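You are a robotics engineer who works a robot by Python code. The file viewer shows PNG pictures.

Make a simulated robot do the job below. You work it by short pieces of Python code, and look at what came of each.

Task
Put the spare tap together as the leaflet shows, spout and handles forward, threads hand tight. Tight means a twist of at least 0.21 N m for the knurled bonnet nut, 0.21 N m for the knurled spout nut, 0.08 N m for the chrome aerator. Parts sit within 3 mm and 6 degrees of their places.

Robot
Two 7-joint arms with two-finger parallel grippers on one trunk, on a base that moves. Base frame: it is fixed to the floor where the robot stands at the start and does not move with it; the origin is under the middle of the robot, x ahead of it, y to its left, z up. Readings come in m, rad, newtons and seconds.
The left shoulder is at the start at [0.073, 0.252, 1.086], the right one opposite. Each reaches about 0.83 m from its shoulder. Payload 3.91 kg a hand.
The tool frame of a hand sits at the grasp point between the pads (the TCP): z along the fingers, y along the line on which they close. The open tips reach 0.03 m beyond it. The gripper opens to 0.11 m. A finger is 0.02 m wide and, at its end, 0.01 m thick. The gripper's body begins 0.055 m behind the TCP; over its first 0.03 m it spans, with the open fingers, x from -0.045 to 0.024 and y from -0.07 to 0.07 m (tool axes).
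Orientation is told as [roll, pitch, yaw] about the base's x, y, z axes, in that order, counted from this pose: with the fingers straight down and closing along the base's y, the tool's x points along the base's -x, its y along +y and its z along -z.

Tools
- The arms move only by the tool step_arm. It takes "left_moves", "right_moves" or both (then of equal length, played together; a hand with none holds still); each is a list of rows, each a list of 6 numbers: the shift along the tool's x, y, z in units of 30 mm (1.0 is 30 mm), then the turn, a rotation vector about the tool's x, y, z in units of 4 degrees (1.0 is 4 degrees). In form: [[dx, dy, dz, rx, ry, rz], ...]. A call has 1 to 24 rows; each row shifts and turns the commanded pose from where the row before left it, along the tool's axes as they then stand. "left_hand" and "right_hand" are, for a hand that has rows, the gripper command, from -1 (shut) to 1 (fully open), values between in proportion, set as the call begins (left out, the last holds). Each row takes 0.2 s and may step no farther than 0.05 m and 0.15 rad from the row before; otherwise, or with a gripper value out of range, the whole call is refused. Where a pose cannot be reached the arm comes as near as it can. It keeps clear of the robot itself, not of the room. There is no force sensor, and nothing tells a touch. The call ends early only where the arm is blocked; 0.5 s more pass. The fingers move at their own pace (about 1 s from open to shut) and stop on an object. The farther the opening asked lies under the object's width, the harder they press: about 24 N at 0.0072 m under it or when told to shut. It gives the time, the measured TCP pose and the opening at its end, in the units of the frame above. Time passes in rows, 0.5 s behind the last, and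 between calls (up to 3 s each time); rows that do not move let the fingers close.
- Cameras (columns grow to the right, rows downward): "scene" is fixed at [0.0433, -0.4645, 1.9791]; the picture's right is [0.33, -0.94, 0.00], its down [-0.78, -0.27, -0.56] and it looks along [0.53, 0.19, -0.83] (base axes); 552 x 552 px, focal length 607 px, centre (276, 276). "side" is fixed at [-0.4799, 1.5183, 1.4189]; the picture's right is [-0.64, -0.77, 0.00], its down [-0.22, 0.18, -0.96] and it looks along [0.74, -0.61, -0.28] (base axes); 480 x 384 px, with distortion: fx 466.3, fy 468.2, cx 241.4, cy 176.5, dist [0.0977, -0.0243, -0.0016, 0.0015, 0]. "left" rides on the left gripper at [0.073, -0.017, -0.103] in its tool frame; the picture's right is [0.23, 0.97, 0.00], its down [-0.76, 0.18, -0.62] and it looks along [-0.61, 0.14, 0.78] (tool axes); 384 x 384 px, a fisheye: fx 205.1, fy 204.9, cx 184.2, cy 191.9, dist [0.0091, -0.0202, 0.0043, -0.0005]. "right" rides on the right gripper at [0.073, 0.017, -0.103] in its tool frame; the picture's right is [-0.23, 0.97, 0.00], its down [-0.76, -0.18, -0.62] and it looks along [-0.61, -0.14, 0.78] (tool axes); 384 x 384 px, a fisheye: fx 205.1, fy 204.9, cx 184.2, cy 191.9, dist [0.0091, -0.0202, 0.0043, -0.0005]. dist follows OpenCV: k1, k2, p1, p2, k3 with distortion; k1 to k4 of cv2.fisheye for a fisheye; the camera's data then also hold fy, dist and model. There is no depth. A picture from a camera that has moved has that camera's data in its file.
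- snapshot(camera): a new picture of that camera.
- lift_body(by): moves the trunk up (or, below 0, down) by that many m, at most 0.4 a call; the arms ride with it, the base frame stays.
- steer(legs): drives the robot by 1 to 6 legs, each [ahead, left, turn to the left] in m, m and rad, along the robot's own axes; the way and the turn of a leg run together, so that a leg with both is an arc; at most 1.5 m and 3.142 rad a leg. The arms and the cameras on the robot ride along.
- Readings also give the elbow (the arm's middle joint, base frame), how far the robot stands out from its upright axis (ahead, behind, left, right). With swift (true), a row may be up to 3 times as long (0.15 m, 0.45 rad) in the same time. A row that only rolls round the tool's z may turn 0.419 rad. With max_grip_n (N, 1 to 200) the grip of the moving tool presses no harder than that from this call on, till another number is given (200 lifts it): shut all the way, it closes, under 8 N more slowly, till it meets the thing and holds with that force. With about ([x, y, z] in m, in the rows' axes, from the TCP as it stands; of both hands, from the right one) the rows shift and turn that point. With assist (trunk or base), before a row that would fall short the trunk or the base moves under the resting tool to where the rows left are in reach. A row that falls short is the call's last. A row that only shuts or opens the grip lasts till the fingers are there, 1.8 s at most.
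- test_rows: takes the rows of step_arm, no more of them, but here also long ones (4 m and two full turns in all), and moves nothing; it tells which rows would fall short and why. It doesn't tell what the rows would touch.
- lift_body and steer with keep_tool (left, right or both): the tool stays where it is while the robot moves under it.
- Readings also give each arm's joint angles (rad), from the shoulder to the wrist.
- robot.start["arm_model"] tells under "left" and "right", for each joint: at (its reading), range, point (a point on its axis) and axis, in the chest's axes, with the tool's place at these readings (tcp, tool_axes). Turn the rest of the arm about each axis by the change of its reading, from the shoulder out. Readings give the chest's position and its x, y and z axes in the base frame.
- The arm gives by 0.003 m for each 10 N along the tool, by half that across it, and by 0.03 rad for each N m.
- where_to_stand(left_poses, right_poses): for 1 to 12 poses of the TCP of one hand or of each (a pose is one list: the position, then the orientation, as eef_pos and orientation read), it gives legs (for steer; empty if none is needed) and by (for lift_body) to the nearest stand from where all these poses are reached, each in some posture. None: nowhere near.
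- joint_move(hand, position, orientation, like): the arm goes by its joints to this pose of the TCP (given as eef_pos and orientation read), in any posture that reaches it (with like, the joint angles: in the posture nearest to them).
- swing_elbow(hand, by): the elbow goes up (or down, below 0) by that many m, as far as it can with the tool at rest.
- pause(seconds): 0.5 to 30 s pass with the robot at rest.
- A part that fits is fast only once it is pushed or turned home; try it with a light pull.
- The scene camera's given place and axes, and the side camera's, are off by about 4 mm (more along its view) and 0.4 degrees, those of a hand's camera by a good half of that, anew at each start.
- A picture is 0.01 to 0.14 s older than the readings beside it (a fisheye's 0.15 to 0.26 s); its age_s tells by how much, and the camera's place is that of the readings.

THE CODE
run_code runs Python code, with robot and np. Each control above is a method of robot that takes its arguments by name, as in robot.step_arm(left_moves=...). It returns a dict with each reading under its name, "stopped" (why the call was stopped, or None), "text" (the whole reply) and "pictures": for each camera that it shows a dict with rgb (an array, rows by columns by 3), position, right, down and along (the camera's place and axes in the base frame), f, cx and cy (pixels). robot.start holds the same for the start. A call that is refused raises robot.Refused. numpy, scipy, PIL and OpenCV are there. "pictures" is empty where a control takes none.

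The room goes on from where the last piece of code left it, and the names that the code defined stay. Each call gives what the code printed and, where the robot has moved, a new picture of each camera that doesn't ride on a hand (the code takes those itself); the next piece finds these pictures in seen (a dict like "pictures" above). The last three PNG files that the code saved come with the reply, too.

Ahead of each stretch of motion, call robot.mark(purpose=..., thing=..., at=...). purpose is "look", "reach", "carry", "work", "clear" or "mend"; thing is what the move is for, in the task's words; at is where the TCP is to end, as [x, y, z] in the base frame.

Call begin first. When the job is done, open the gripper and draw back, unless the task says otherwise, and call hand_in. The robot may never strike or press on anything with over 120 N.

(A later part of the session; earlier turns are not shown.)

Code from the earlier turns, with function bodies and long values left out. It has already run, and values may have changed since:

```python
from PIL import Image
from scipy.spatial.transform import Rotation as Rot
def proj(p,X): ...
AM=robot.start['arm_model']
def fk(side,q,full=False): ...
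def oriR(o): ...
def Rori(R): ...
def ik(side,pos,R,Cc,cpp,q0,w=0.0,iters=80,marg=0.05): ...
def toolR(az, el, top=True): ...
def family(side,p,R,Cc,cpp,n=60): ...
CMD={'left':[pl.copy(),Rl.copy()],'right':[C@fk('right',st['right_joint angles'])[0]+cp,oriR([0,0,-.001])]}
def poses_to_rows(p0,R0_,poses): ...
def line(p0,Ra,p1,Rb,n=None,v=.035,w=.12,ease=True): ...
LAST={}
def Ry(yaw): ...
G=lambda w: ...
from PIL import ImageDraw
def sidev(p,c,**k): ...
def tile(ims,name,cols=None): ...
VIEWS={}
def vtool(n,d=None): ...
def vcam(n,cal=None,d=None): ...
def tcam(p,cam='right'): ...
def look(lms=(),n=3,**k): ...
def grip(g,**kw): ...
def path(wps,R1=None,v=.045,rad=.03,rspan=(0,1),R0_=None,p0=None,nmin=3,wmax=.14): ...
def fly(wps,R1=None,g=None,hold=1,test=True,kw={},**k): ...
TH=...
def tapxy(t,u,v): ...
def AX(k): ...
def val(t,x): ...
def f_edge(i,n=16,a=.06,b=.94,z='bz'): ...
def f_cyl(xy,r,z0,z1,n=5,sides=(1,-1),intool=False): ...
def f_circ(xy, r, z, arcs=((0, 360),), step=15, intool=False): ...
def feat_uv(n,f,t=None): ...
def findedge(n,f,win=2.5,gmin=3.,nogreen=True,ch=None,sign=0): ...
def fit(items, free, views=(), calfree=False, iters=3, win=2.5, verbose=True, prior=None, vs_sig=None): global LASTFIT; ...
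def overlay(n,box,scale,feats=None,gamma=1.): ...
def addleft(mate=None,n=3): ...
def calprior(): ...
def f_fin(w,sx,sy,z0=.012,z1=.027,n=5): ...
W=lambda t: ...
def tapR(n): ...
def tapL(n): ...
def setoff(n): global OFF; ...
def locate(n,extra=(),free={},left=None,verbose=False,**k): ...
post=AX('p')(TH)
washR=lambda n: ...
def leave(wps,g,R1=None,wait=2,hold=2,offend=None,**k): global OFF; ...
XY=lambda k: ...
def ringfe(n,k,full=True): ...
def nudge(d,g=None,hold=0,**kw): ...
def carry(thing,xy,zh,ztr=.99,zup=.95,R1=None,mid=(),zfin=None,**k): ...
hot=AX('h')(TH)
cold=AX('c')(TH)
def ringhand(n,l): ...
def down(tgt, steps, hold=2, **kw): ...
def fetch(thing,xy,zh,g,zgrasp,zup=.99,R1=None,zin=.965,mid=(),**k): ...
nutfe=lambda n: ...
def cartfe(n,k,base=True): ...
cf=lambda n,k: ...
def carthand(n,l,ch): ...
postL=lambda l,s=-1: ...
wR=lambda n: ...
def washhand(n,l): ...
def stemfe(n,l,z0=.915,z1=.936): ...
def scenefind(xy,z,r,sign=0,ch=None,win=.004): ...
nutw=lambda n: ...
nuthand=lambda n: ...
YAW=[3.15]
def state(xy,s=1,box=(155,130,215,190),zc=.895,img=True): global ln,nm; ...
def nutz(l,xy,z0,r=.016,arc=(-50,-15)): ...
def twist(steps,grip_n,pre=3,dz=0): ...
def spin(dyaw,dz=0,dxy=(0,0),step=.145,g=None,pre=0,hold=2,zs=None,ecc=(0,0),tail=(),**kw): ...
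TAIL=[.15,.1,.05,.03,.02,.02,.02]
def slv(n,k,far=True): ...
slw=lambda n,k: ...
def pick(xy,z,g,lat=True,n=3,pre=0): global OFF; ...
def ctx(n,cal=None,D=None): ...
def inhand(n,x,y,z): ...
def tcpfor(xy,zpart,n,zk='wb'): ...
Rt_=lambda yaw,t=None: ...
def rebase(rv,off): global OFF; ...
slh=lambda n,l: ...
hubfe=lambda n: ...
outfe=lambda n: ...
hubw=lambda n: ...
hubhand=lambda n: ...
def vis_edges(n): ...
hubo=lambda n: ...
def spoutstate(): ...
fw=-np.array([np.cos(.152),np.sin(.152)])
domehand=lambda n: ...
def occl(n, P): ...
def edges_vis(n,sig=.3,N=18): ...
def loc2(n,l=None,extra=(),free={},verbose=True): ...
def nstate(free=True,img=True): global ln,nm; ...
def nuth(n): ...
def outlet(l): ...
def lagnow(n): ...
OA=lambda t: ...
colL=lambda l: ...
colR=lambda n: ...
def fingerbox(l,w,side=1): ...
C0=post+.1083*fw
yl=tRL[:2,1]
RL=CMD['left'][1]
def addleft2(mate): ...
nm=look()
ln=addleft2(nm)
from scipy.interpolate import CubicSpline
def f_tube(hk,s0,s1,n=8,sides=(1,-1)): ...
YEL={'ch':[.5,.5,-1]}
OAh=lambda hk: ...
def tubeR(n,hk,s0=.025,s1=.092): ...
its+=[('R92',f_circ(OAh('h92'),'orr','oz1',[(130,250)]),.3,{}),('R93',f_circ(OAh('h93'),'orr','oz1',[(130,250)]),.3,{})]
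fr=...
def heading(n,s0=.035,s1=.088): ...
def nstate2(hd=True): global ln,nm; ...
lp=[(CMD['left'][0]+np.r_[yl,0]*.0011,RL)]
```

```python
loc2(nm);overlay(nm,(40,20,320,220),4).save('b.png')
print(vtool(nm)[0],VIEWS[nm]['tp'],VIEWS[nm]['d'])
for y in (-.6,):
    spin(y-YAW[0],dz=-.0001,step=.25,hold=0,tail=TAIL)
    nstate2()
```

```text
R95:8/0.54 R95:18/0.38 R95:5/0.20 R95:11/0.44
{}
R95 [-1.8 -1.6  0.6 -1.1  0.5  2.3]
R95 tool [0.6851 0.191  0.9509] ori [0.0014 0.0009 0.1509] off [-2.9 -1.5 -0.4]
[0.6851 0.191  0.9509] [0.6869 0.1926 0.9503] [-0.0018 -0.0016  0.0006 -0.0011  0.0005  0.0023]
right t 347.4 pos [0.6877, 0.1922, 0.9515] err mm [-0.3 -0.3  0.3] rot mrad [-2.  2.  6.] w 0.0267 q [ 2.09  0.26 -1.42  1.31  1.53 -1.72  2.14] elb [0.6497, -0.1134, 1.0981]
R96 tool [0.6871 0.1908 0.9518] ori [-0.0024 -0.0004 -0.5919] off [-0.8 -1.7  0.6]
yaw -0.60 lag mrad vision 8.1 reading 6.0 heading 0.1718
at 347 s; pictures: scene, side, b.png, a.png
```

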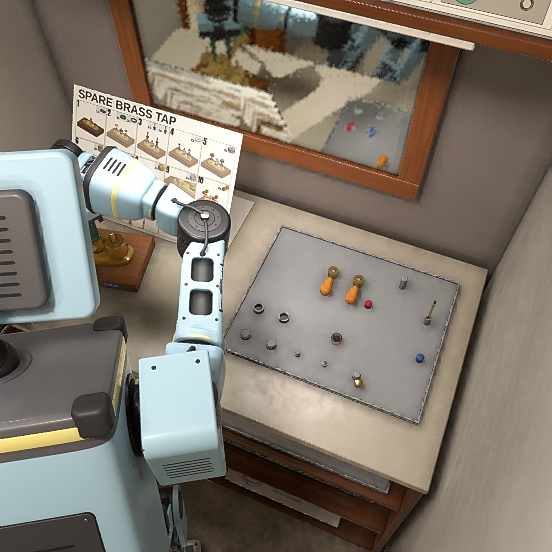

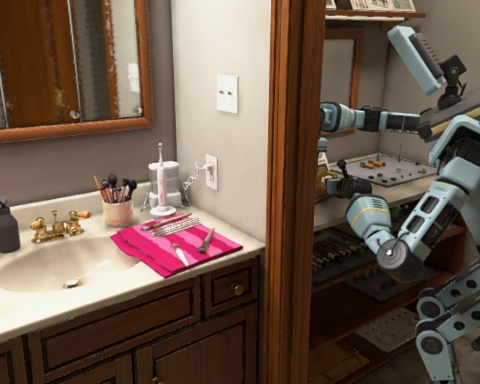

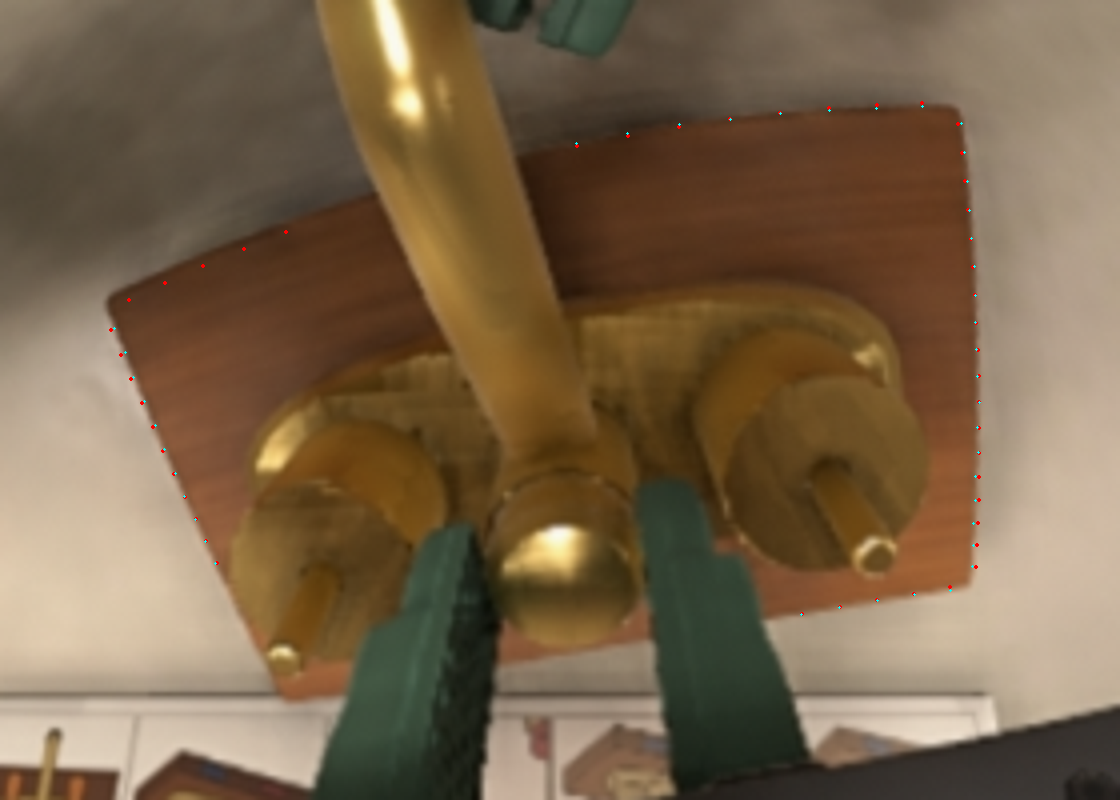

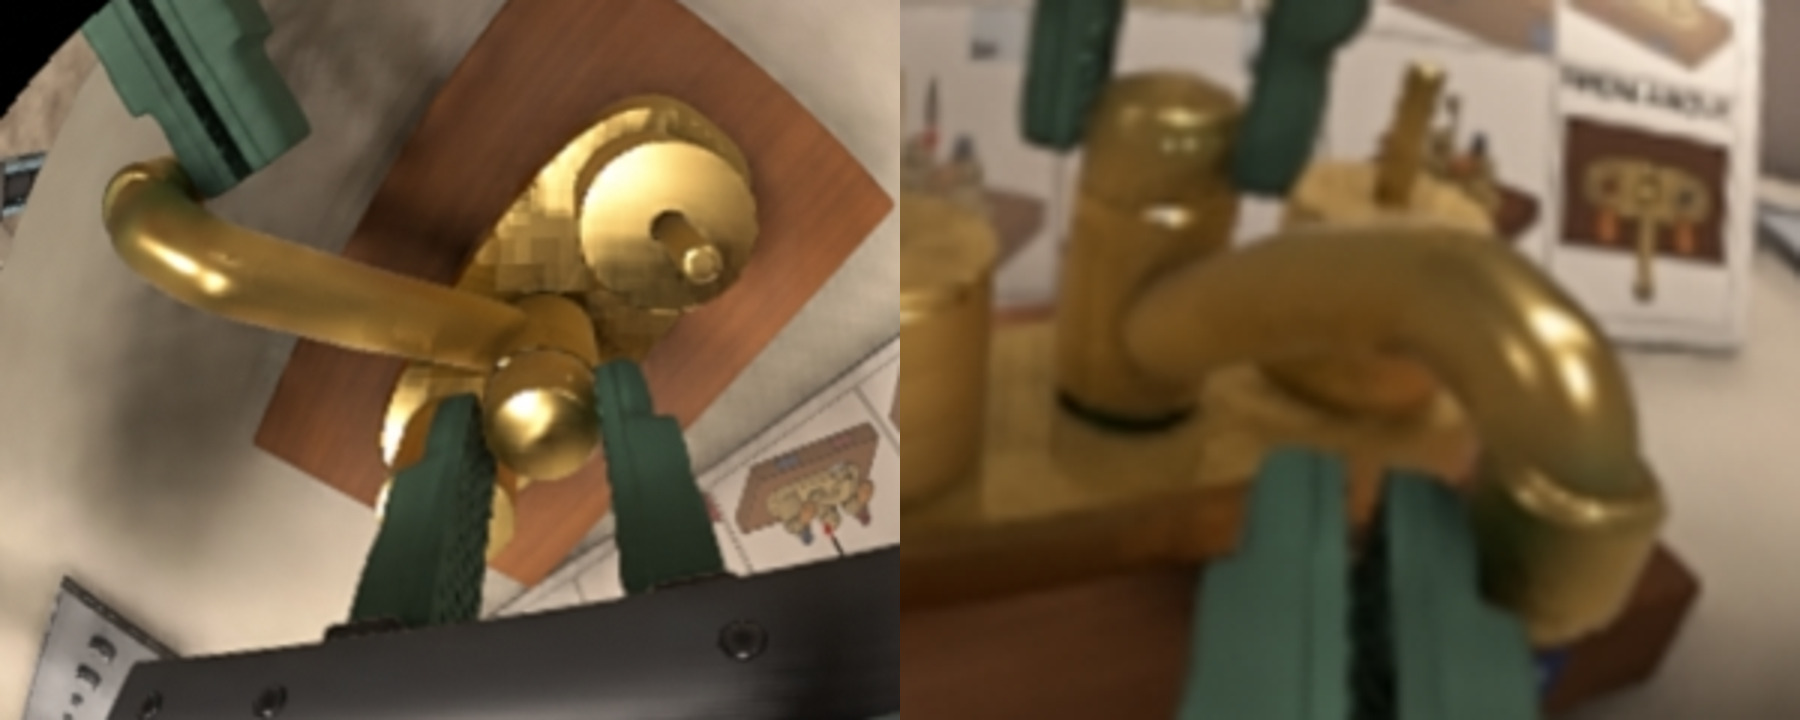

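```python
def loc3(n,verbose=True):
    VIEWS[n]['loose']=[.001]*3+[.002,.002,.01]
    for w in (5,2.5): fit(edges_vis(n),{},[n],verbose=verbose and w<3,win=w)
    tp,tR=vtool(n);print(n,'tool',tp,'ori',np.round(Rori(tR),4),'lag',round(Rot.from_matrix(tR@VIEWS[n]['p']['cmd'][1].T).as_rotvec()[2]*1000,1));return tp,tR
for n in ('R92','R94','R95','R96'): loc3(n)
spin(-1.3-YAW[0],dz=0,step=.25,hold=0,tail=TAIL)
nstate2();loc3(nm)
```

```text
R92:11/0.20 R92:18/0.14 R92:9/0.11 R92:8/0.07
{}
R92 [-0.  -1.   0.7  1.1 -0.1 10. ]
R92 tool [0.6873 0.1914 0.9506] ori [ 0.0016  0.0002 -0.5448] lag 5.2
 R94:9/0.09 R94:18/0.11 R94:18/0.09
{}
R94 [-0.2 -0.4  0.5 -0.4  0.3 28.8]
R94 tool [0.6874 0.1914 0.9503] ori [ 0.0002  0.001  -1.353 ] lag 27.0
 R95:14/0.14 R95:18/0.11 R95:6/0.07 R95:11/0.26
{}
R95 [-0.6 -1.3  0.9 -1.7  0.9 22.2]
R95 tool [0.6863 0.1913 0.9512] ori [0.0009 0.0014 0.1707] lag 20.7
 R96:11/0.26 R96:17/0.12 R96:9/0.07 R96:8/0.14
{}
R96 [-0.  -0.8  0.7  0.6 -0.2 21.4]
R96 tool [0.6881 0.191  0.9515] ori [-0.001  -0.     -0.5729] lag 27.1
right t 349.5 pos [0.6872, 0.1924, 0.9516] err mm [-0.8 -0.1  0.4] rot mrad [-2.  4.  6.] w 0.0269 q [ 2.09  0.26 -1.41  1.31  1.53 -1.73  2.84] elb [0.6517, -0.1079, 1.0958]
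R97 tool [0.6874 0.1913 0.9515] ori [-0.0039 -0.0013 -1.2913] off [-0.6 -1.2  0.3]
yaw -1.30 lag mrad vision 8.7 reading 6.0 heading 0.1833
 R97:9/0.18 R97:18/0.13 R97:17/0.11
{}
R97 [-0.3 -0.8  0.4 -0.1  0.5  6.3]
R97 tool [0.6875 0.1913 0.9514] ori [-0.0042 -0.0008 -1.2874] lag 12.6
at 350 s; pictures: scene, side, a.png
```

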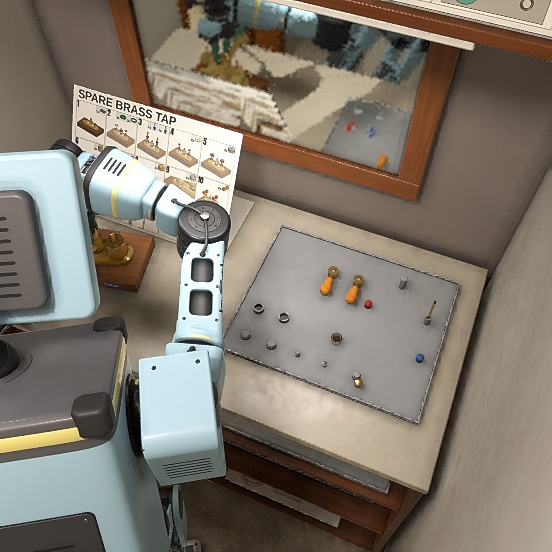

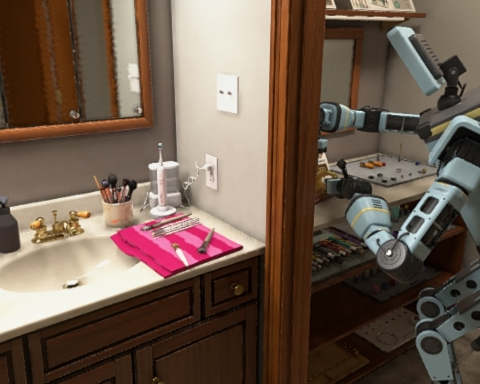

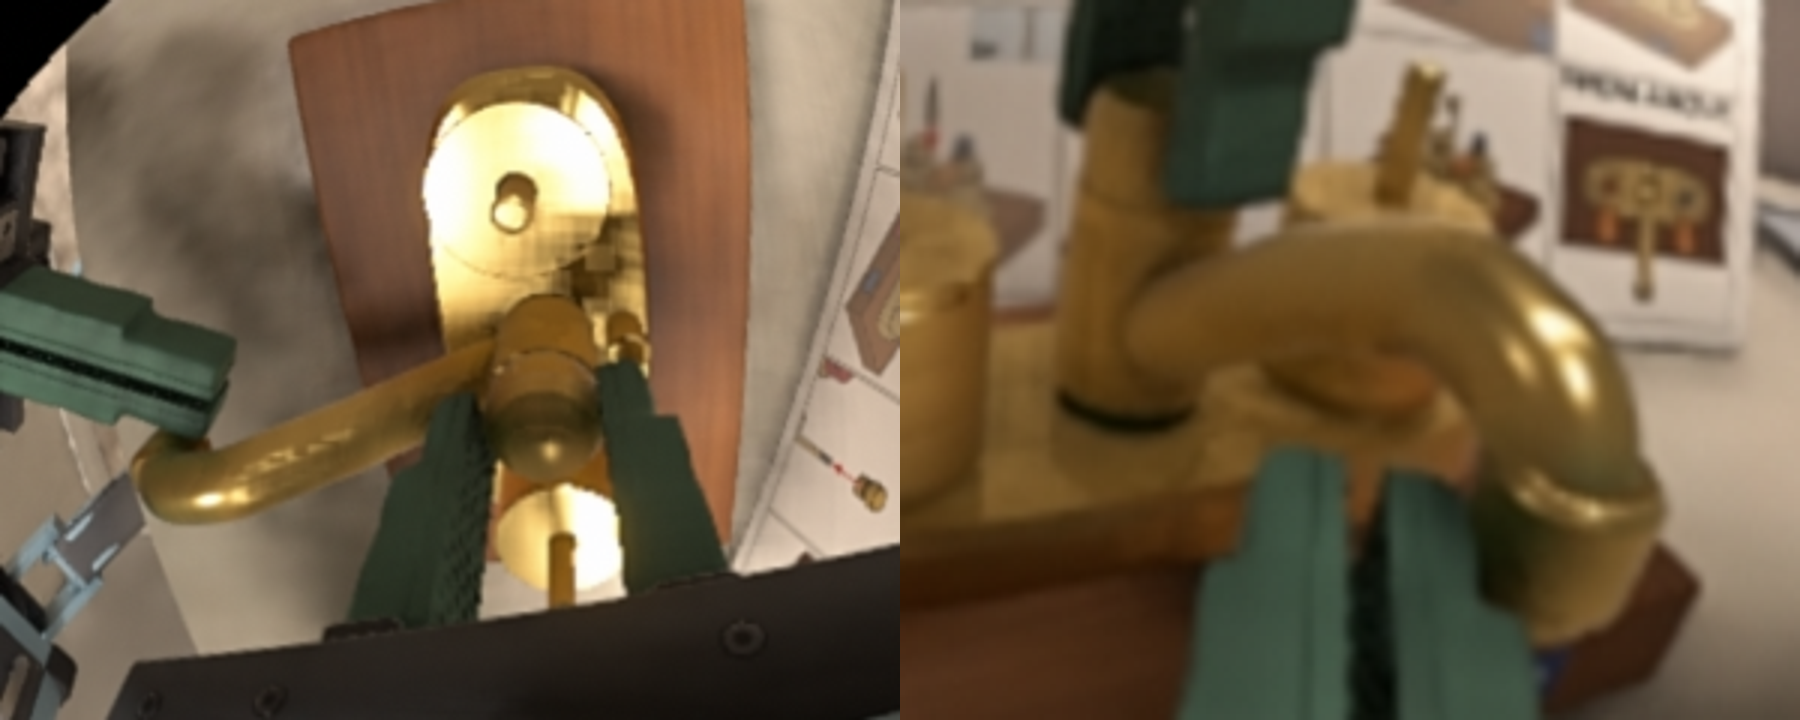

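```python
nm=look();ln=addleft2(nm);loc3(nm)
for n in ('R91','R93','R88','R80'): 
    if n!='R80': loc3(n,False)
# tube with a tilt term (outlet up positive)
def f_tube(hk,s0,s1,n=8,sides=(1,-1)):
    def f(t,cam,tool):
        K=np.array([[t[f'td{i}'],t[f'tz{i}']] for i in range(6)]);cs=CubicSpline([0,.03,.056,.081,.099,.108],K);s=np.linspace(s0,s1,n)
        q=cs(s);dq=cs(s,1);a=t.get('a'+hk,0.);q=np.c_[q[:,0]-a*(q[:,1]-.895),q[:,1]+a*q[:,0]];u=-np.array([np.cos(t[hk]),np.sin(t[hk])])
        Pc=np.c_[post+q[:,:1]*u,q[:,1]];T=np.c_[dq[:,:1]*u,dq[:,1]];T/=np.linalg.norm(T,axis=1)[:,None]
        r=(t['tr0']+(t['tr1']-t['tr0'])*s/.108)[:,None];v=cam-Pc;v-=(v*T).sum(1)[:,None]*T;Lv=np.linalg.norm(v,axis=1)[:,None];v/=Lv;nn=np.cross(T,v);k=r/Lv
        return np.vstack([Pc+r*(k*v+sd*np.sqrt(1-k*k)*nn) for sd in sides]),np.vstack([T for sd in sides])
    return f
OAh=lambda hk:(lambda t:post-(t['oR']-t.get('a'+hk,0.)*.026)*np.array([np.cos(t[hk]),np.sin(t[hk])]))
TH.update(h98=.175,ah98=0.,ah92=0.,ah91=0.,ah88=0.,ah93=0.,ah80=0.)
its=tubeR('R92','h92')+tubeR('R91','h91')+tubeR('R93','h93')+tubeR('R88','h88',.04,.088)+tubeR('R80','h80',.02,.085)
its+=tubeR('R95','h98',.02,.088)+tubeR('R96','h98')+tubeR(nm,'h98',.04,.088)
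for l,hk in (('L92','h92'),('L91','h91'),('L88','h88'),('L80','h80')):
    its+=[(l,f_tube(hk,.03,.095,10),.3,{}),(l,f_cyl(OAh(hk),'orr',.917,.925,n=5),.25,{})]
fr=dict(oR=.002,orr=.0005,tr0=.001,tr1=.001,h92=.03,h91=.03,h93=.03,h88=.03,h80=.003,h98=.03,ah98=.02,ah92=.02,ah91=.02,ah88=.02,ah93=.005,td4=.002,td3=.001,**{f'tz{i}':.002 for i in range(6)})
fit(its,fr,[],win=3);fit(its,fr,[])
```

```text
R98:9/0.12 R98:18/0.15 R98:17/0.10
{}
R98 [-0.2 -0.7  0.5 -0.5  0.5  7.3]
R98 tool [0.6876 0.1914 0.9515] ori [-0.0043 -0.0013 -1.2864] lag 13.6
R91 tool [0.6874 0.1912 0.9507] ori [ 0.0032  0.001  -0.1834] lag 16.6
R93 tool [0.6872 0.1914 0.9507] ori [ 0.0022  0.0013 -0.5526] lag -2.6
R88 tool [0.6874 0.1911 0.9499] ori [-0.0002 -0.0028 -1.3793] lag 0.7
 R92:20/0.14 R91:20/0.16 R93:20/0.14 R88:20/0.16 R80:16/0.14 R95:18/0.17 R96:20/0.13 R98:20/0.32 L92:19/0.34 L92:10/0.16 L91:20/0.46 L91:10/0.10 L88:20/0.32 L88:10/0.09 L80:19/0.37 L80:10/0.87
{'oR': '107.9±0.1', 'orr': '10.9±0.0', 'tr0': '9.2±0.1', 'tr1': '9.3±0.0', 'h92': '127.0±0.8', 'h91': '145.8±0.7', 'h93': '157.8±2.5', 'h88': '155.4±0.9', 'h80': '150.5±0.5', 'h98': '178.0±0.8', 'ah98': '19.1±2.3', 'ah92': '0.3±1.5', 'ah91': '1.2±1.6', 'ah88': '-1.1±1.5', 'ah93': '1.7±4.3', 'td4': '100.8±1.1', 'td3': '84.9±0.8', 'tz0': '880.5±1.6', 'tz1': '913.7±0.1', 'tz2': '926.7±0.1', 'tz3': '935.7±0.1', 'tz4': '932.3±0.6', 'tz5': '929.8±1.7'}
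 R92:20/0.12 R91:20/0.19 R93:20/0.13 R88:20/0.16 R80:15/0.21 R95:18/0.25 R96:19/0.19 R98:20/0.35 L92:19/0.30 L92:10/0.16 L91:20/0.44 L91:10/0.05 L88:19/0.39 L88:10/0.10 L80:19/0.41 L80:10/0.84
{'oR': '107.9±0.1', 'orr': '10.9±0.0', 'tr0': '9.2±0.1', 'tr1': '9.2±0.0', 'h92': '126.8±0.8', 'h91': '145.1±0.7', 'h93': '157.8±2.4', 'h88': '155.0±0.9', 'h80': '150.1±0.5', 'h98': '177.6±0.9', 'ah98': '19.7±2.4', 'ah92': '0.5±1.5', 'ah91': '3.8±1.6', 'ah88': '-0.2±1.5', 'ah93': '1.8±4.2', 'td4': '99.7±1.2', 'td3': '84.5±0.8', 'tz0': '879.1±1.6', 'tz1': '913.7±0.1', 'tz2': '926.6±0.1', 'tz3': '935.7±0.1', 'tz4': '932.9±0.5', 'tz5': '930.7±1.7'}
at 350 s; pictures: none, as the robot has not moved
```

```python
A0=np.array([.664,-.385,.835]);vs=[]
for v in VIEWS:
    if v[0]=='R' and 'tp' in VIEWS[v]:
        c=vcam(v);u=proj(c,A0[None])[0];d=A0-c['position']
        if np.hypot(*(u-[184,192]))<205 and 8<u[1]<215 and 8<u[0]<376 and np.linalg.norm(d)<.3: print(v,np.round(u),np.round(d,3));vs.append((np.linalg.norm(d),v,u))
vs.sort(key=lambda a:a[0])
ims=[]
for _,v,u in vs[:12]:
    x,y=np.round(u).astype(int);im=overlay(v,(x-25,y-25,x+25,y+25),9,[]);ImageDraw.Draw(im).text((5,5),v,fill=(255,0,0));ims.append(im)
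tile(ims,'a.png',4)
tile([sidev(vcam('L78'),inhand('R78',TH['wx'],TH['wy'],0)*[0,0,0]+np.r_[post+.1083*fw,.975],half=.025,grid=.005,gamma=.7),sidev(vcam('L79'),np.r_[post+.1083*fw,.955],half=.025,grid=.005,gamma=.7)],'b.png')
```

```text
R2 [112. 100.] [ 0.037 -0.075 -0.201]
R3 [ 87. 118.] [ 0.035 -0.074 -0.14 ]
R4 [ 82. 125.] [ 0.036 -0.074 -0.128]
R4b [ 81. 126.] [ 0.036 -0.074 -0.126]
R5 [ 79. 129.] [ 0.037 -0.074 -0.122]
R6 [ 79. 129.] [ 0.037 -0.074 -0.123]
R11 [ 35. 204.] [ 0.125 -0.193 -0.153]
R15 [ 70. 210.] [ 0.13  -0.135 -0.145]
R19 [ 30. 140.] [ 0.056 -0.192 -0.194]
R20 [ 10. 157.] [ 0.056 -0.191 -0.151]
R21 [  8. 158.] [ 0.056 -0.192 -0.148]
R26 [ 66. 135.] [ 0.061 -0.132 -0.189]
R27 [ 48. 152.] [ 0.06  -0.131 -0.147]
R31 [331. 202.] [ 0.162  0.134 -0.142]
R32 [339. 215.] [ 0.164  0.135 -0.123]
R44 [157.  95.] [ 0.036  0.002 -0.156]
R45 [152. 106.] [ 0.037  0.003 -0.126]
R81 [348. 147.] [ 0.1    0.15  -0.155]
R82 [364. 161.] [ 0.101  0.149 -0.127]
at 350 s; pictures: a.png, b.png
```

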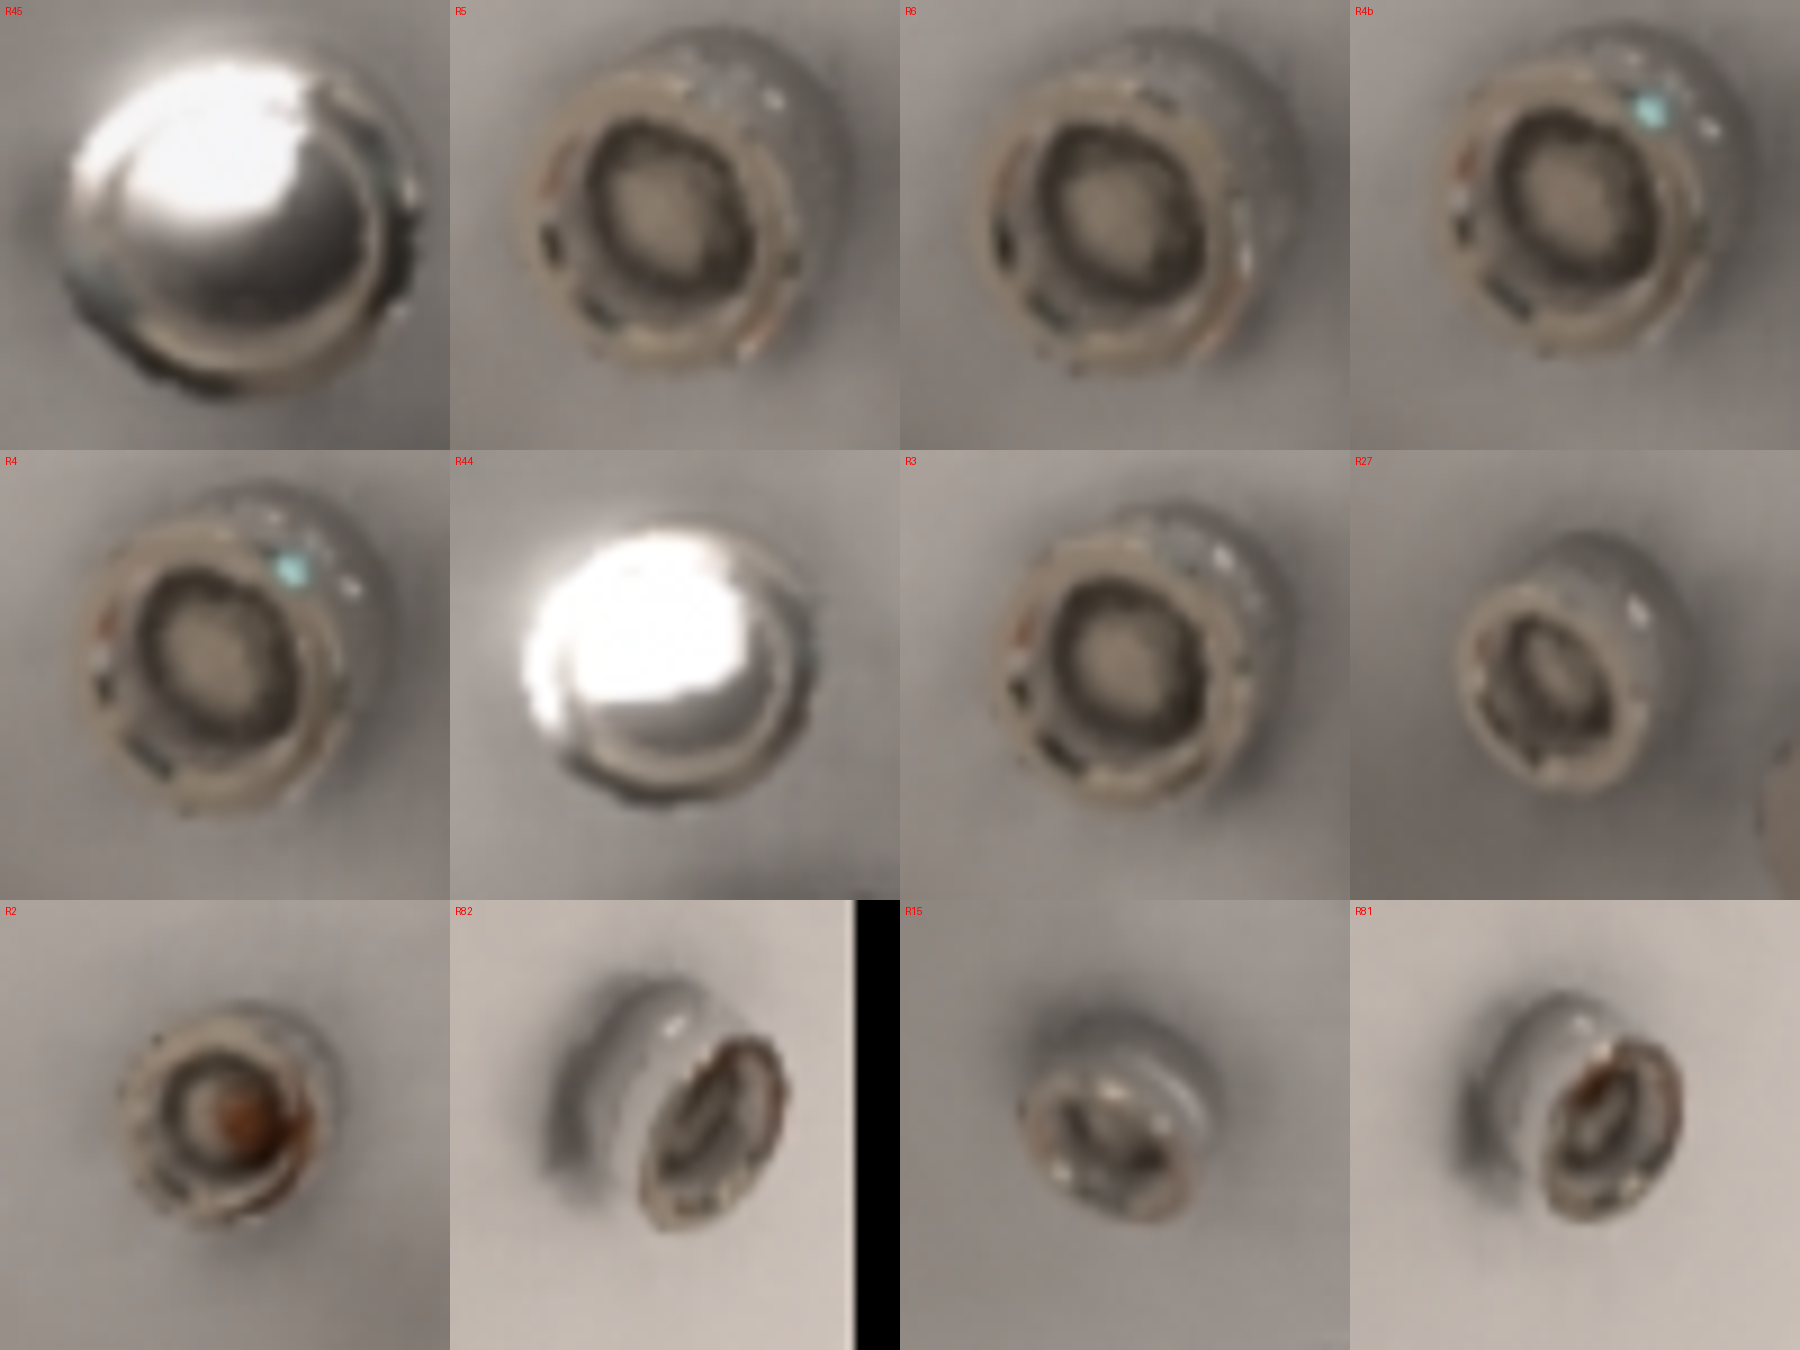

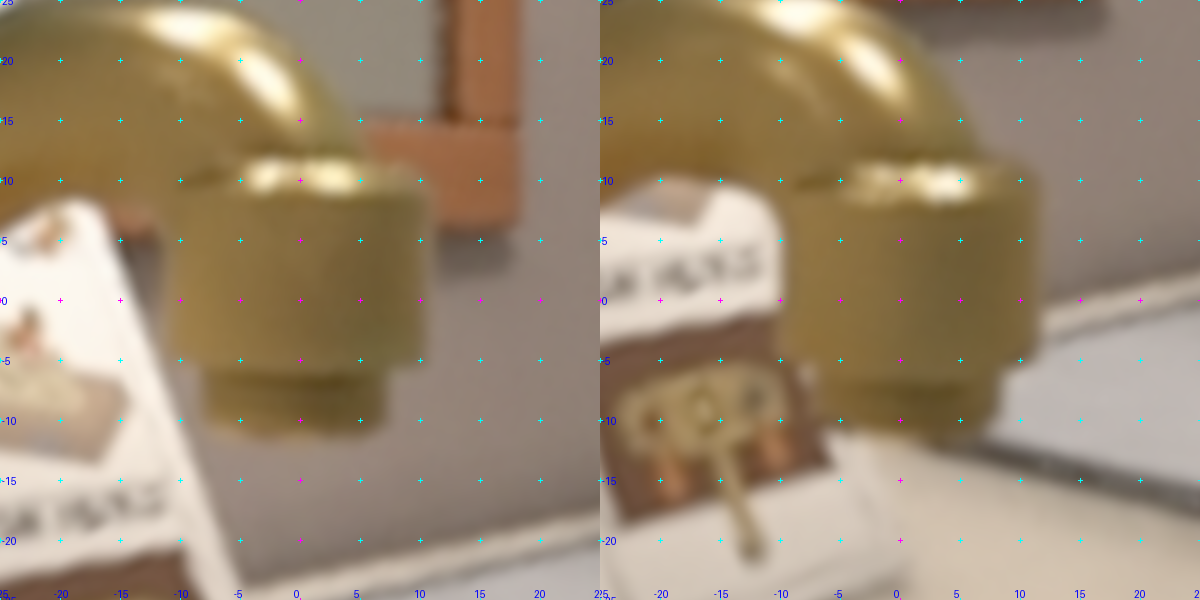

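```python
TH.update(Ax=.664,Ay=-.385,ar=.0117,az=.8405,ab=.8275,ai=.008)
vv=['R45','R5','R4b','R44','R3','R27','R82','R81','R15']
its=[]
for v in vv:
    its+=[(v,f_circ(XY('A'),'ar','az',[(110,250)]),.3,dict(nogreen=False))]
    if v not in('R45','R44'): its+=[(v,f_circ(XY('A'),'ar','ab',[(-50,50)]),.6,dict(nogreen=False))]
its+=[('R45',f_circ(XY('A'),'ai','az',[(-130,-40)]),.3,dict(nogreen=False))]
fit(its,dict(Ax=.002,Ay=.002,ar=.001,az=.002,ai=.001),vv,win=2.5)
ims=[]
for v in vv[:8]:
    u=proj(vcam(v),A0[None])[0];x,y=np.round(u).astype(int);ims.append(overlay(v,(x-25,y-25,x+25,y+25),9))
tile(ims,'a.png',4)
print(AM['right']['range']);print(np.round(AM['right']['point'],3),AM['right']['tcp'])
print(LAST['chest'] if 'chest' in LAST else [k for k in LAST])
```

```text
R45:10/0.17 R5:8/0.12 R5:7/0.26 R4b:7/0.59 R4b:7/0.72 R44:10/0.30 R3:10/0.20 R3:5/0.29 R27:10/0.30 R27:7/0.69 R82:10/0.12 R82:6/0.40 R81:10/0.11 R81:7/0.06 R15:10/0.15 R15:7/0.13 R45:6/0.28
{'Ax': '662.7±0.2', 'Ay': '-383.8±0.3', 'ar': '11.7±0.1', 'az': '840.5±0.3', 'ai': '6.9±0.1'}
R45 [-0.2  0.3 -0.1  0.  -0.  -0. ]
R5 [ 0.2 -0.1 -0.3  0.1 -0.   0. ]
R4b [-0.3 -1.   0.9 -0.2  0.1  0.1]
R44 [-0.2  1.4 -0.2  0.2  0.  -0.1]
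R3 [ 0.3 -0.2  0.3 -0.  -0.   0.1]
R27 [-0.7 -0.4  0.6 -0.3  0.1 -0.2]
R82 [ 0.7 -0.4 -0.2 -0.1 -0.  -0.3]
R81 [ 0.4 -0.5 -0.2 -0.2 -0.  -0.2]
R15 [ 0.1  0.5 -0.4  0.2  0.   0.1]
[[-1.15192, 2.96706], [-0.40143, 2.56563], [-2.56563, 2.56563], [0.03491, 2.51327], [-2.86234, 2.86234], [-2.00713, 2.00713], [-3.00197, 3.00197]]
[[ 0.02  -0.182  0.   ]
 [ 0.02  -0.252  0.   ]
 [-0.011 -0.333  0.049]
 [-0.069 -0.513  0.188]
 [-0.007 -0.453  0.244]
 [ 0.119 -0.297  0.304]
 [ 0.147 -0.297  0.257]] [0.2165, -0.2975, 0.1407]
['stopped', 'text', 't', 'left_eef_pos', 'left_orientation', 'left_width', 'left_joint angles', 'left_elbow', 'right_eef_pos', 'right_orientation', 'right_width', 'right_joint angles', 'right_elbow', "left joints allow a turn about the tool's z of", 'trunk travel left (down, up)', 'robot x, y, heading', 'stands out', 'chest position', 'chest axes', 'pictures', "right joints allow a turn about the tool's z of"]
at 350 s; pictures: a.png
```

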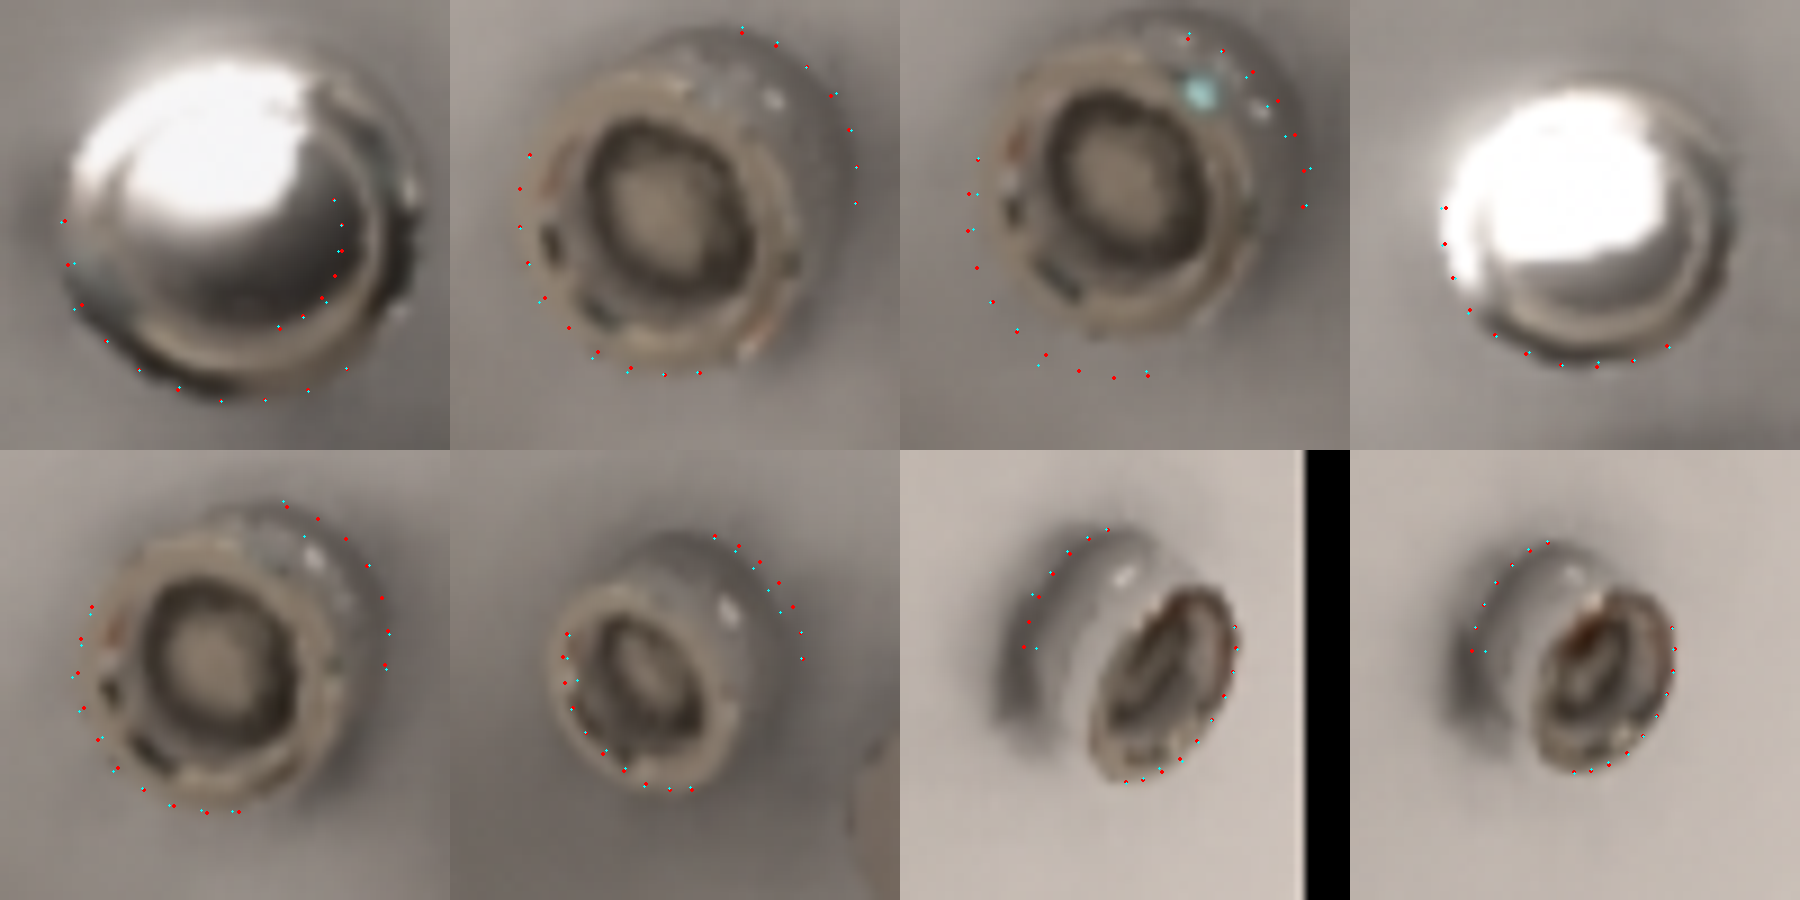

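```python
Cc=np.array(LAST['chest axes']).T;cpp=np.array(LAST['chest position']);q_now=np.array(LAST['right_joint angles'])
p,R=fk('right',q_now);print(Cc@p+cpp,LAST['right_eef_pos'],cpp,np.round(Cc,3))
def corner(t,top):  # pad's lowest corner in tool axes
    return np.array([-.01 if top else .01,0,.029])
def apose(xyz,az,t,top):
    R=toolR(az,-t,top);return np.array(xyz)-R@corner(t,top),R
# gripper sample points (tool axes)
def boxpts(x0,x1,y0,y1,z0,z1,h=.004):
    g=[np.linspace(a,b,max(2,int((b-a)/h)+1)) for a,b in((x0,x1),(y0,y1),(z0,z1))];P=np.stack(np.meshgrid(*g,indexing='ij'),-1)
    m=np.zeros(P.shape[:3],bool);m[[0,-1]]=1;m[:,[0,-1]]=1;m[:,:,[0,-1]]=1;return P[m]
def handpts(w):
    F=[boxpts(-.01,.01,w/2,w/2+.0106,0,.029,.002),boxpts(-.011,.011,w/2,w/2+.015,-.055,0,.002)];F=np.vstack(F);F=np.vstack([F,F*[1,-1,1]])
    B=np.vstack([boxpts(-.045,.024,-.07,.07,-.085,-.055),boxpts(-.05,.04,-.075,.075,-.135,-.085),boxpts(.04,.095,-.01,.045,-.135,-.085),boxpts(-.05,.05,-.05,.05,-.24,-.135,.008)])
    return F,B
def tapdist(P,h=.152,collar=True):
    d=[]
    def cyl(xy,r,z0,z1):
        a=np.linalg.norm(P[:,:2]-xy,axis=1)-r;b=np.maximum(z0-P[:,2],P[:,2]-z1);return (np.hypot(np.maximum(a,0),np.maximum(b,0))+np.minimum(np.maximum(a,b),0)).min()
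    out=dict(hot=min(cyl(hot,.0205,.86,.911),cyl(hot,.004,.9,.9405)),cold=min(cyl(cold,.0205,.86,.911),cyl(cold,.004,.9,.9405)),hub=cyl(post,.015,.86,.937))
    K=np.array([[TH[f'td{i}'],TH[f'tz{i}']] for i in range(6)]);q=CubicSpline([0,.03,.056,.081,.099,.108],K)(np.linspace(.02,.099,40));q[:,1]+=.02*q[:,0]
    Pc=np.c_[post-q[:,:1]*[np.cos(h),np.sin(h)],q[:,1]];out['tube']=np.linalg.norm(P[:,None]-Pc[None],axis=2).min()-.0092
    u=(P[:,:2]-post)@fw;v=(P[:,:2]-post)@[-fw[1],fw[0]]
    out['block']=np.linalg.norm(np.c_[np.maximum(np.abs(u)-.07,0),np.maximum(np.abs(v)-.11,0),np.maximum(P[:,2]-.853,0)],axis=1).min();out['table']=P[:,2].min()-.824
    return out
F_,B_=handpts(.029)
for top in (True,False):
  for t in (20,35,50,65):
    row=[]
    for az in range(-80,111,10):
        p,R=apose(np.r_[C0,.899],az,t,top);f=tapdist(F_@R.T+p);b=tapdist(B_@R.T+p);m=min(min(f.values()),min(b.values()))
        row.append(f'{az}:{m*1000:.0f}')
    print(top,t,' '.join(row))
```

```text
[0.6888 0.191  0.9517] [0.6872, 0.1924, 0.9516] [ 0.1993 -0.0056  1.1033] [[ 0.76  -0.476  0.443]
 [ 0.411  0.879  0.24 ]
 [-0.504 -0.     0.864]]
True 20 -80:6 -70:6 -60:7 -50:8 -40:8 -30:9 -20:10 -10:11 0:12 10:13 20:12 30:11 40:10 50:9 60:8 70:7 80:7 90:6 100:6 110:4
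True 35 -80:1 -70:3 -60:4 -50:5 -40:6 -30:7 -20:8 -10:9 0:10 10:11 20:10 30:9 40:8 50:7 60:6 70:4 80:3 90:2 100:1 110:-3
True 50 -80:-6 -70:-4 -60:-1 -50:0 -40:2 -30:3 -20:4 -10:6 0:7 10:8 20:7 30:5 40:4 50:3 60:1 70:-0 80:-2 90:-4 100:-7 110:-8
True 65 -80:-8 -70:-8 -60:-8 -50:-7 -40:-4 -30:-2 -20:0 -10:2 0:4 10:5 20:4 30:2 40:-0 50:-2 60:-5 70:-7 80:-8 90:-8 100:-8 110:-8
False 20 -80:6 -70:6 -60:7 -50:8 -40:8 -30:9 -20:10 -10:11 0:12 10:13 20:12 30:11 40:10 50:9 60:8 70:7 80:7 90:6 100:6 110:4
False 35 -80:1 -70:3 -60:4 -50:5 -40:6 -30:7 -20:8 -10:9 0:10 10:11 20:10 30:9 40:8 50:7 60:6 70:4 80:3 90:2 100:1 110:-3
False 50 -80:-6 -70:-4 -60:-1 -50:0 -40:2 -30:3 -20:4 -10:6 0:7 10:8 20:7 30:5 40:4 50:3 60:1 70:-0 80:-2 90:-4 100:-7 110:-8
False 65 -80:-8 -70:-8 -60:-8 -50:-7 -40:-4 -30:-2 -20:0 -10:2 0:4 10:5 20:4 30:2 40:-0 50:-2 60:-5 70:-7 80:-8 90:-8 100:-8 110:-8
at 350 s; pictures: none, as the robot has not moved
```

```python
rg=np.array(AM['right']['range'])
def margin(q): return np.minimum(q-rg[:,0],rg[:,1]-q).min()
import time
t0=time.time()
for top,t in ((True,30),(False,42),(False,25)):
    print('top',top,'tilt',t)
    for az in (-50,-30,-10,20,60,100):
        p,R=apose(np.r_[C0,.899],az,t,top);fam=family('right',p,R,Cc,cpp,n=24)
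        fam=[f for f in fam if f[1][2]>.9]
        fam.sort(key=lambda f:-margin(f[0]))
        print(' az',az,len(fam),' | '.join(str(np.round(f[0],2))+str(np.round(f[1],2)) for f in fam[:2]))
    if time.time()-t0>100: break
```

```text
top True tilt 30
 az -50 0 
 az -30 2 [ 2.41 -0.29 -2.09  1.55  1.51 -1.96 -0.42][0.54 0.03 1.17] | [ 2.41 -0.29 -2.09  1.55 -1.63  1.96  2.72][0.54 0.03 1.17]
 az -10 1 [ 2.4  -0.18 -2.03  1.83 -1.92  1.93  2.62][0.57 0.   1.17]
 az 20 3 [ 2.33  0.07 -2.    2.19  0.73 -1.82 -0.82][ 0.62 -0.06  1.16] | [ 2.17  0.13 -1.88  2.19  0.61 -1.93 -0.97][ 0.64 -0.07  1.11]
 az 60 2 [ 2.2   0.57 -1.96  2.4   0.26 -1.18 -1.45][ 0.67 -0.22  1.11] | [ 2.63  0.3  -2.39  2.4   0.17 -1.07 -0.9 ][ 0.63 -0.15  1.24]
 az 100 9 [ 1.69  0.85 -1.35  2.15 -1.87  0.6   0.03][ 0.64 -0.31  1.  ] | [ 2.41  0.74 -2.2   2.15 -2.58  0.1   1.02][ 0.66 -0.28  1.16]
top False tilt 42
 az -50 1 [ 2.45 -0.27 -2.11  1.36  1.81 -1.87  2.8 ][0.54 0.02 1.19]
 az -30 3 [ 2.55 -0.24 -2.12  1.61 -1.47  1.7  -0.46][0.54 0.01 1.22] | [ 2.38 -0.15 -1.96  1.61  1.49 -1.9   2.69][ 0.57 -0.    1.17]
 az -10 1 [ 2.49 -0.1  -2.02  1.85  1.37 -1.7   2.56][ 0.58 -0.02  1.21]
 az 20 2 [ 2.    0.23 -1.63  2.15  0.68 -1.93  1.94][ 0.65 -0.1   1.06] | [ 1.96  0.23 -1.59  2.15 -2.49  1.96 -1.24][ 0.64 -0.1   1.05]
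 az 60 3 [ 1.54  0.52 -1.17  2.32 -2.59  1.51 -2.17][ 0.63 -0.22  0.94] | [ 2.03  0.59 -1.65  2.32  0.64 -1.26  1.34][ 0.67 -0.22  1.07]
 az 100 6 [ 2.73  0.46 -2.48  2.12  2.81  0.03 -0.93][ 0.63 -0.21  1.26] | [-1.1   2.37  1.51  2.12  1.36 -0.67  0.17][ 0.66 -0.28  1.08]
top False tilt 25
 az -50 0 
 az -30 0 
 az -10 2 [ 2.52 -0.3  -2.17  1.82 -1.81  1.82 -0.44][0.53 0.03 1.21] | [ 2.6  -0.35 -2.21  1.82  1.4  -1.73  2.72][0.51 0.03 1.22]
 az 20 1 [ 2.23  0.07 -1.99  2.19 -2.54  1.94 -0.86][ 0.63 -0.06  1.13]
 az 60 3 [ 1.35  0.6  -1.2   2.41  0.12 -1.3   1.  ][ 0.61 -0.26  0.9 ] | [ 1.87  0.65 -1.71  2.41  0.11 -1.24  1.47][ 0.66 -0.24  1.03]
 az 100 12 [ 1.22  0.71 -0.83  2.15  1.25 -0.83 -0.2 ][ 0.59 -0.31  0.9 ] | [ 1.88  0.88 -1.62  2.15  1.24 -0.33  0.1 ][ 0.65 -0.32  1.04]
at 350 s; pictures: none, as the robot has not moved
```

```python
RL2=toolR(-30,10,True);LT2=np.array([.43,.275,.885])
pL=CMD['left'][0]
lps=[(pL-np.r_[yl,0]*.004,RL),(pL-np.r_[yl,0]*.012-RL[:,2]*.008,RL)]
lps+=[(p+[0,0,.008*np.sin(np.pi*(i+1)/9)],R) for i,(p,R) in enumerate(line(*lps[-1],LT2,RL2,n=9))]
print(robot.test_rows(left_moves=poses_to_rows(*CMD['left'],lps))['text'][:400])
q=np.array(LAST['left_joint angles'])
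for p,R in lps[1::2]+lps[-1:]:
    q,e,pts=ik('left',p,R,Cc,cpp,q);print(np.round(q,2),round(e,4),'elbow',np.round(pts[3],3),'wrist',np.round(pts[5],3))
def longrows(p0,R0,ps):
    rows=[]
    for p,R in ps:
        rows.append(list(R0.T@(p-p0)/.03)+list(Rot.from_matrix(R0.T@R).as_rotvec()/np.radians(4)));p0,R0=p,R
    return rows
def apose(xyz,az,t,s=0.):
    R=toolR(az,-t,True);a=np.radians(az);return np.array(xyz)-R@corner(t,True)-s*np.array([np.cos(a),np.sin(a),0]),R
AE=np.array([TH['Ax'],TH['Ay']])
for t in (42,):
  for azp in (30,50,70):
    pre=[(CMD['right'][0],Ry(1.)),(CMD['right'][0],Ry(3.29)),(np.array([.603,.17,1.0]),Ry(3.29))]
    pk=[apose(np.r_[AE,.90],azp,t),apose(np.r_[AE,.829],azp,t),apose(np.r_[AE,.89],azp,t)]
    sw=[apose(np.r_[C0,.89],a,t) for a in (azp,20,0,-10,-20,-30,-40,-50)]
    r=robot.test_rows(right_moves=longrows(*CMD['right'],pre+pk+sw));print(t,azp,r['text'][:700])
    q=q_now.copy();q[6]=-1.7;pp=pre[1:]+pk+sw;prev=pp[0]
    for i,P_ in enumerate(pp[1:]):
        for p,R in line(*prev,*P_,ease=False): q,e,pts=ik('right',p,R,Cc,cpp,q,iters=15)
        prev=P_
        if i in (2,4,6,8,9,10): print('  ',i,np.round(q,2),round(e,4),'elbow',np.round(pts[3],3),'wrist',np.round(pts[5],3))
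```

```text
every row is in reach
[ 0.97  0.58 -0.79  2.19 -2.6   0.56  0.23] 0.0 elbow [0.141 0.437 0.84 ] wrist [0.397 0.299 0.942]
[ 0.9   0.66 -0.77  2.24 -2.58  0.45  0.22] 0.0 elbow [0.111 0.448 0.845] wrist [0.374 0.311 0.932]
[ 0.8   0.8  -0.75  2.28 -2.55  0.24  0.19] 0.0 elbow [0.065 0.462 0.861] wrist [0.339 0.33  0.911]
[ 0.7   0.94 -0.75  2.29 -2.54 -0.02  0.17] 0.0 elbow [0.023 0.477 0.887] wrist [0.304 0.349 0.885]
[ 0.62  1.04 -0.78  2.27 -2.55 -0.24  0.16] 0.0 elbow [-0.003  0.486  0.91 ] wrist [0.276 0.364 0.861]
[ 0.6   1.07 -0.79  2.25 -2.56 -0.32  0.16] 0.0 elbow [-0.01   0.488  0.916] wrist [0.268 0.368 0.852]
42 30 right hand would fall short: row 4, 5, 6, 7, 8, 12, 13, 14 (row 4: joint 4 at its end (1 is at the shoulder); short by 0.314 m and 0.506 rad; the last pose is in reach with the trunk moved by -0.15 m; with assist the robot looks for a place from which the rows are in reach)
   2 [ 1.38  2.27 -1.74  2.26  1.26  0.12 -2.95] 0.0001 elbow [ 0.337 -0.53   1.216] wrist [ 0.528 -0.462  0.983]
   4 [ 1.67  0.29 -1.37  2.22  0.39 -1.95 -1.64] 0.0 elbow [ 0.63  -0.136  0.962] wrist [0.445 0.097 1.044]
   6 [ 2.18  0.05 -1.79  1.96  0.99 -1.96 -0.8 ] 0.0 elbow [ 0.622 -0.051  1.115] wrist [0.424 0.175 1.044]
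   8 [ 2.28 -0.08 -1.88  1.73  1.28 -1.96 -0.55] 0.0 elbow [ 0.595 -0.015  1.144] wrist [0.434 0.229 1.044]
   9 [ 2.31 -0.14 -1.92  1.61  1.42 -1.96 -0.46] 0.0 elbow [ 0.582 -0.002  1.151] wrist [0.445 0.253 1.044]
   10 [ 2.33 -0.18 -1.96  1.48  1.55 -1.96 -0.38] 0.0 elbow [0.57  0.009 1.155] wrist [0.461 0.276 1.044]
42 50 right hand would fall short: row 4, 5, 6, 7, 8, 12, 13, 14 (row 4: joint 4 at its end (1 is at the shoulder); short by 0.311 m and 0.593 rad; the last pose is in reach with the trunk moved by -0.15 m; with assist the robot looks for a place from which the rows are in reach)
   2 [ 0.89  2.21 -1.5   2.06  0.77  0.56 -2.58] 0.0 elbow [ 0.418 -0.499  1.256] wrist [ 0.563 -0.503  0.983]
   4 [ 1.31  0.34 -1.01  2.31  0.3  -1.75 -2.25] 0.0 elbow [ 0.586 -0.181  0.877] wrist [0.48  0.056 1.044]
   6 [ 2.18  0.05 -1.79  1.96  0.99 -1.96 -0.8 ] 0.0 elbow [ 0.622 -0.051  1.115] wrist [0.424 0.175 1.044]
   8 [ 2.28 -0.08 -1.88  1.73  1.28 -1.96 -0.55] 0.0 elbow [ 0.595 -0.015  1.144] wrist [0.434 0.229 1.044]
   9 [ 2.31 -0.14 -1.92  1.61  1.42 -1.96 -0.46] 0.0 elbow [ 0.582 -0.002  1.151] wrist [0.445 0.253 1.044]
   10 [ 2.33 -0.18 -1.96  1.48  1.55 -1.96 -0.38] 0.0 elbow [0.57  0.009 1.155] wrist [0.461 0.276 1.044]
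42 70 right hand would fall short: row 4, 5, 6, 7, 8, 9, 10, 11, 12, 13, 14 (row 4: joint 4 at its end (1 is at the shoulder); short by 0.284 m and 0.663 rad; the last pose is in reach with the trunk moved by -0.15 m; with assist the robot looks for a place from which the rows are in reach)
   2 [ 0.71  2.14 -1.35  1.87  0.47  0.83 -2.5 ] 0.0 elbow [ 0.456 -0.489  1.248] wrist [ 0.609 -0.53   0.983]
   4 [-0.9   2.52  1.25  2.3   0.65 -0.93 -1.81] 0.0 elbow [ 0.667 -0.234  1.124] wrist [0.527 0.029 1.044]
   6 [-1.1   2.52  1.51  2.35  0.74 -1.76 -1.08] 0.1426 elbow [ 0.668 -0.233  1.074] wrist [0.505 0.03  1.06 ]
   8 [-1.1   2.52  1.54  2.29  0.89 -1.89 -0.83] 0.181 elbow [ 0.668 -0.232  1.075] wrist [0.521 0.039 1.068]
   9 [-1.1   2.52  1.56  2.26  0.99 -1.94 -0.69] 0.1974 elbow [ 0.668 -0.232  1.076] wrist [0.531 0.044 1.072]
   10 [-0.96  2.52  1.4   2.33  1.17 -1.96 -0.36] 0.2187 elbow [ 0.668 -0.233  1.112] wrist [0.514 0.031 1.07 ]
at 350 s; pictures: scene, side
```

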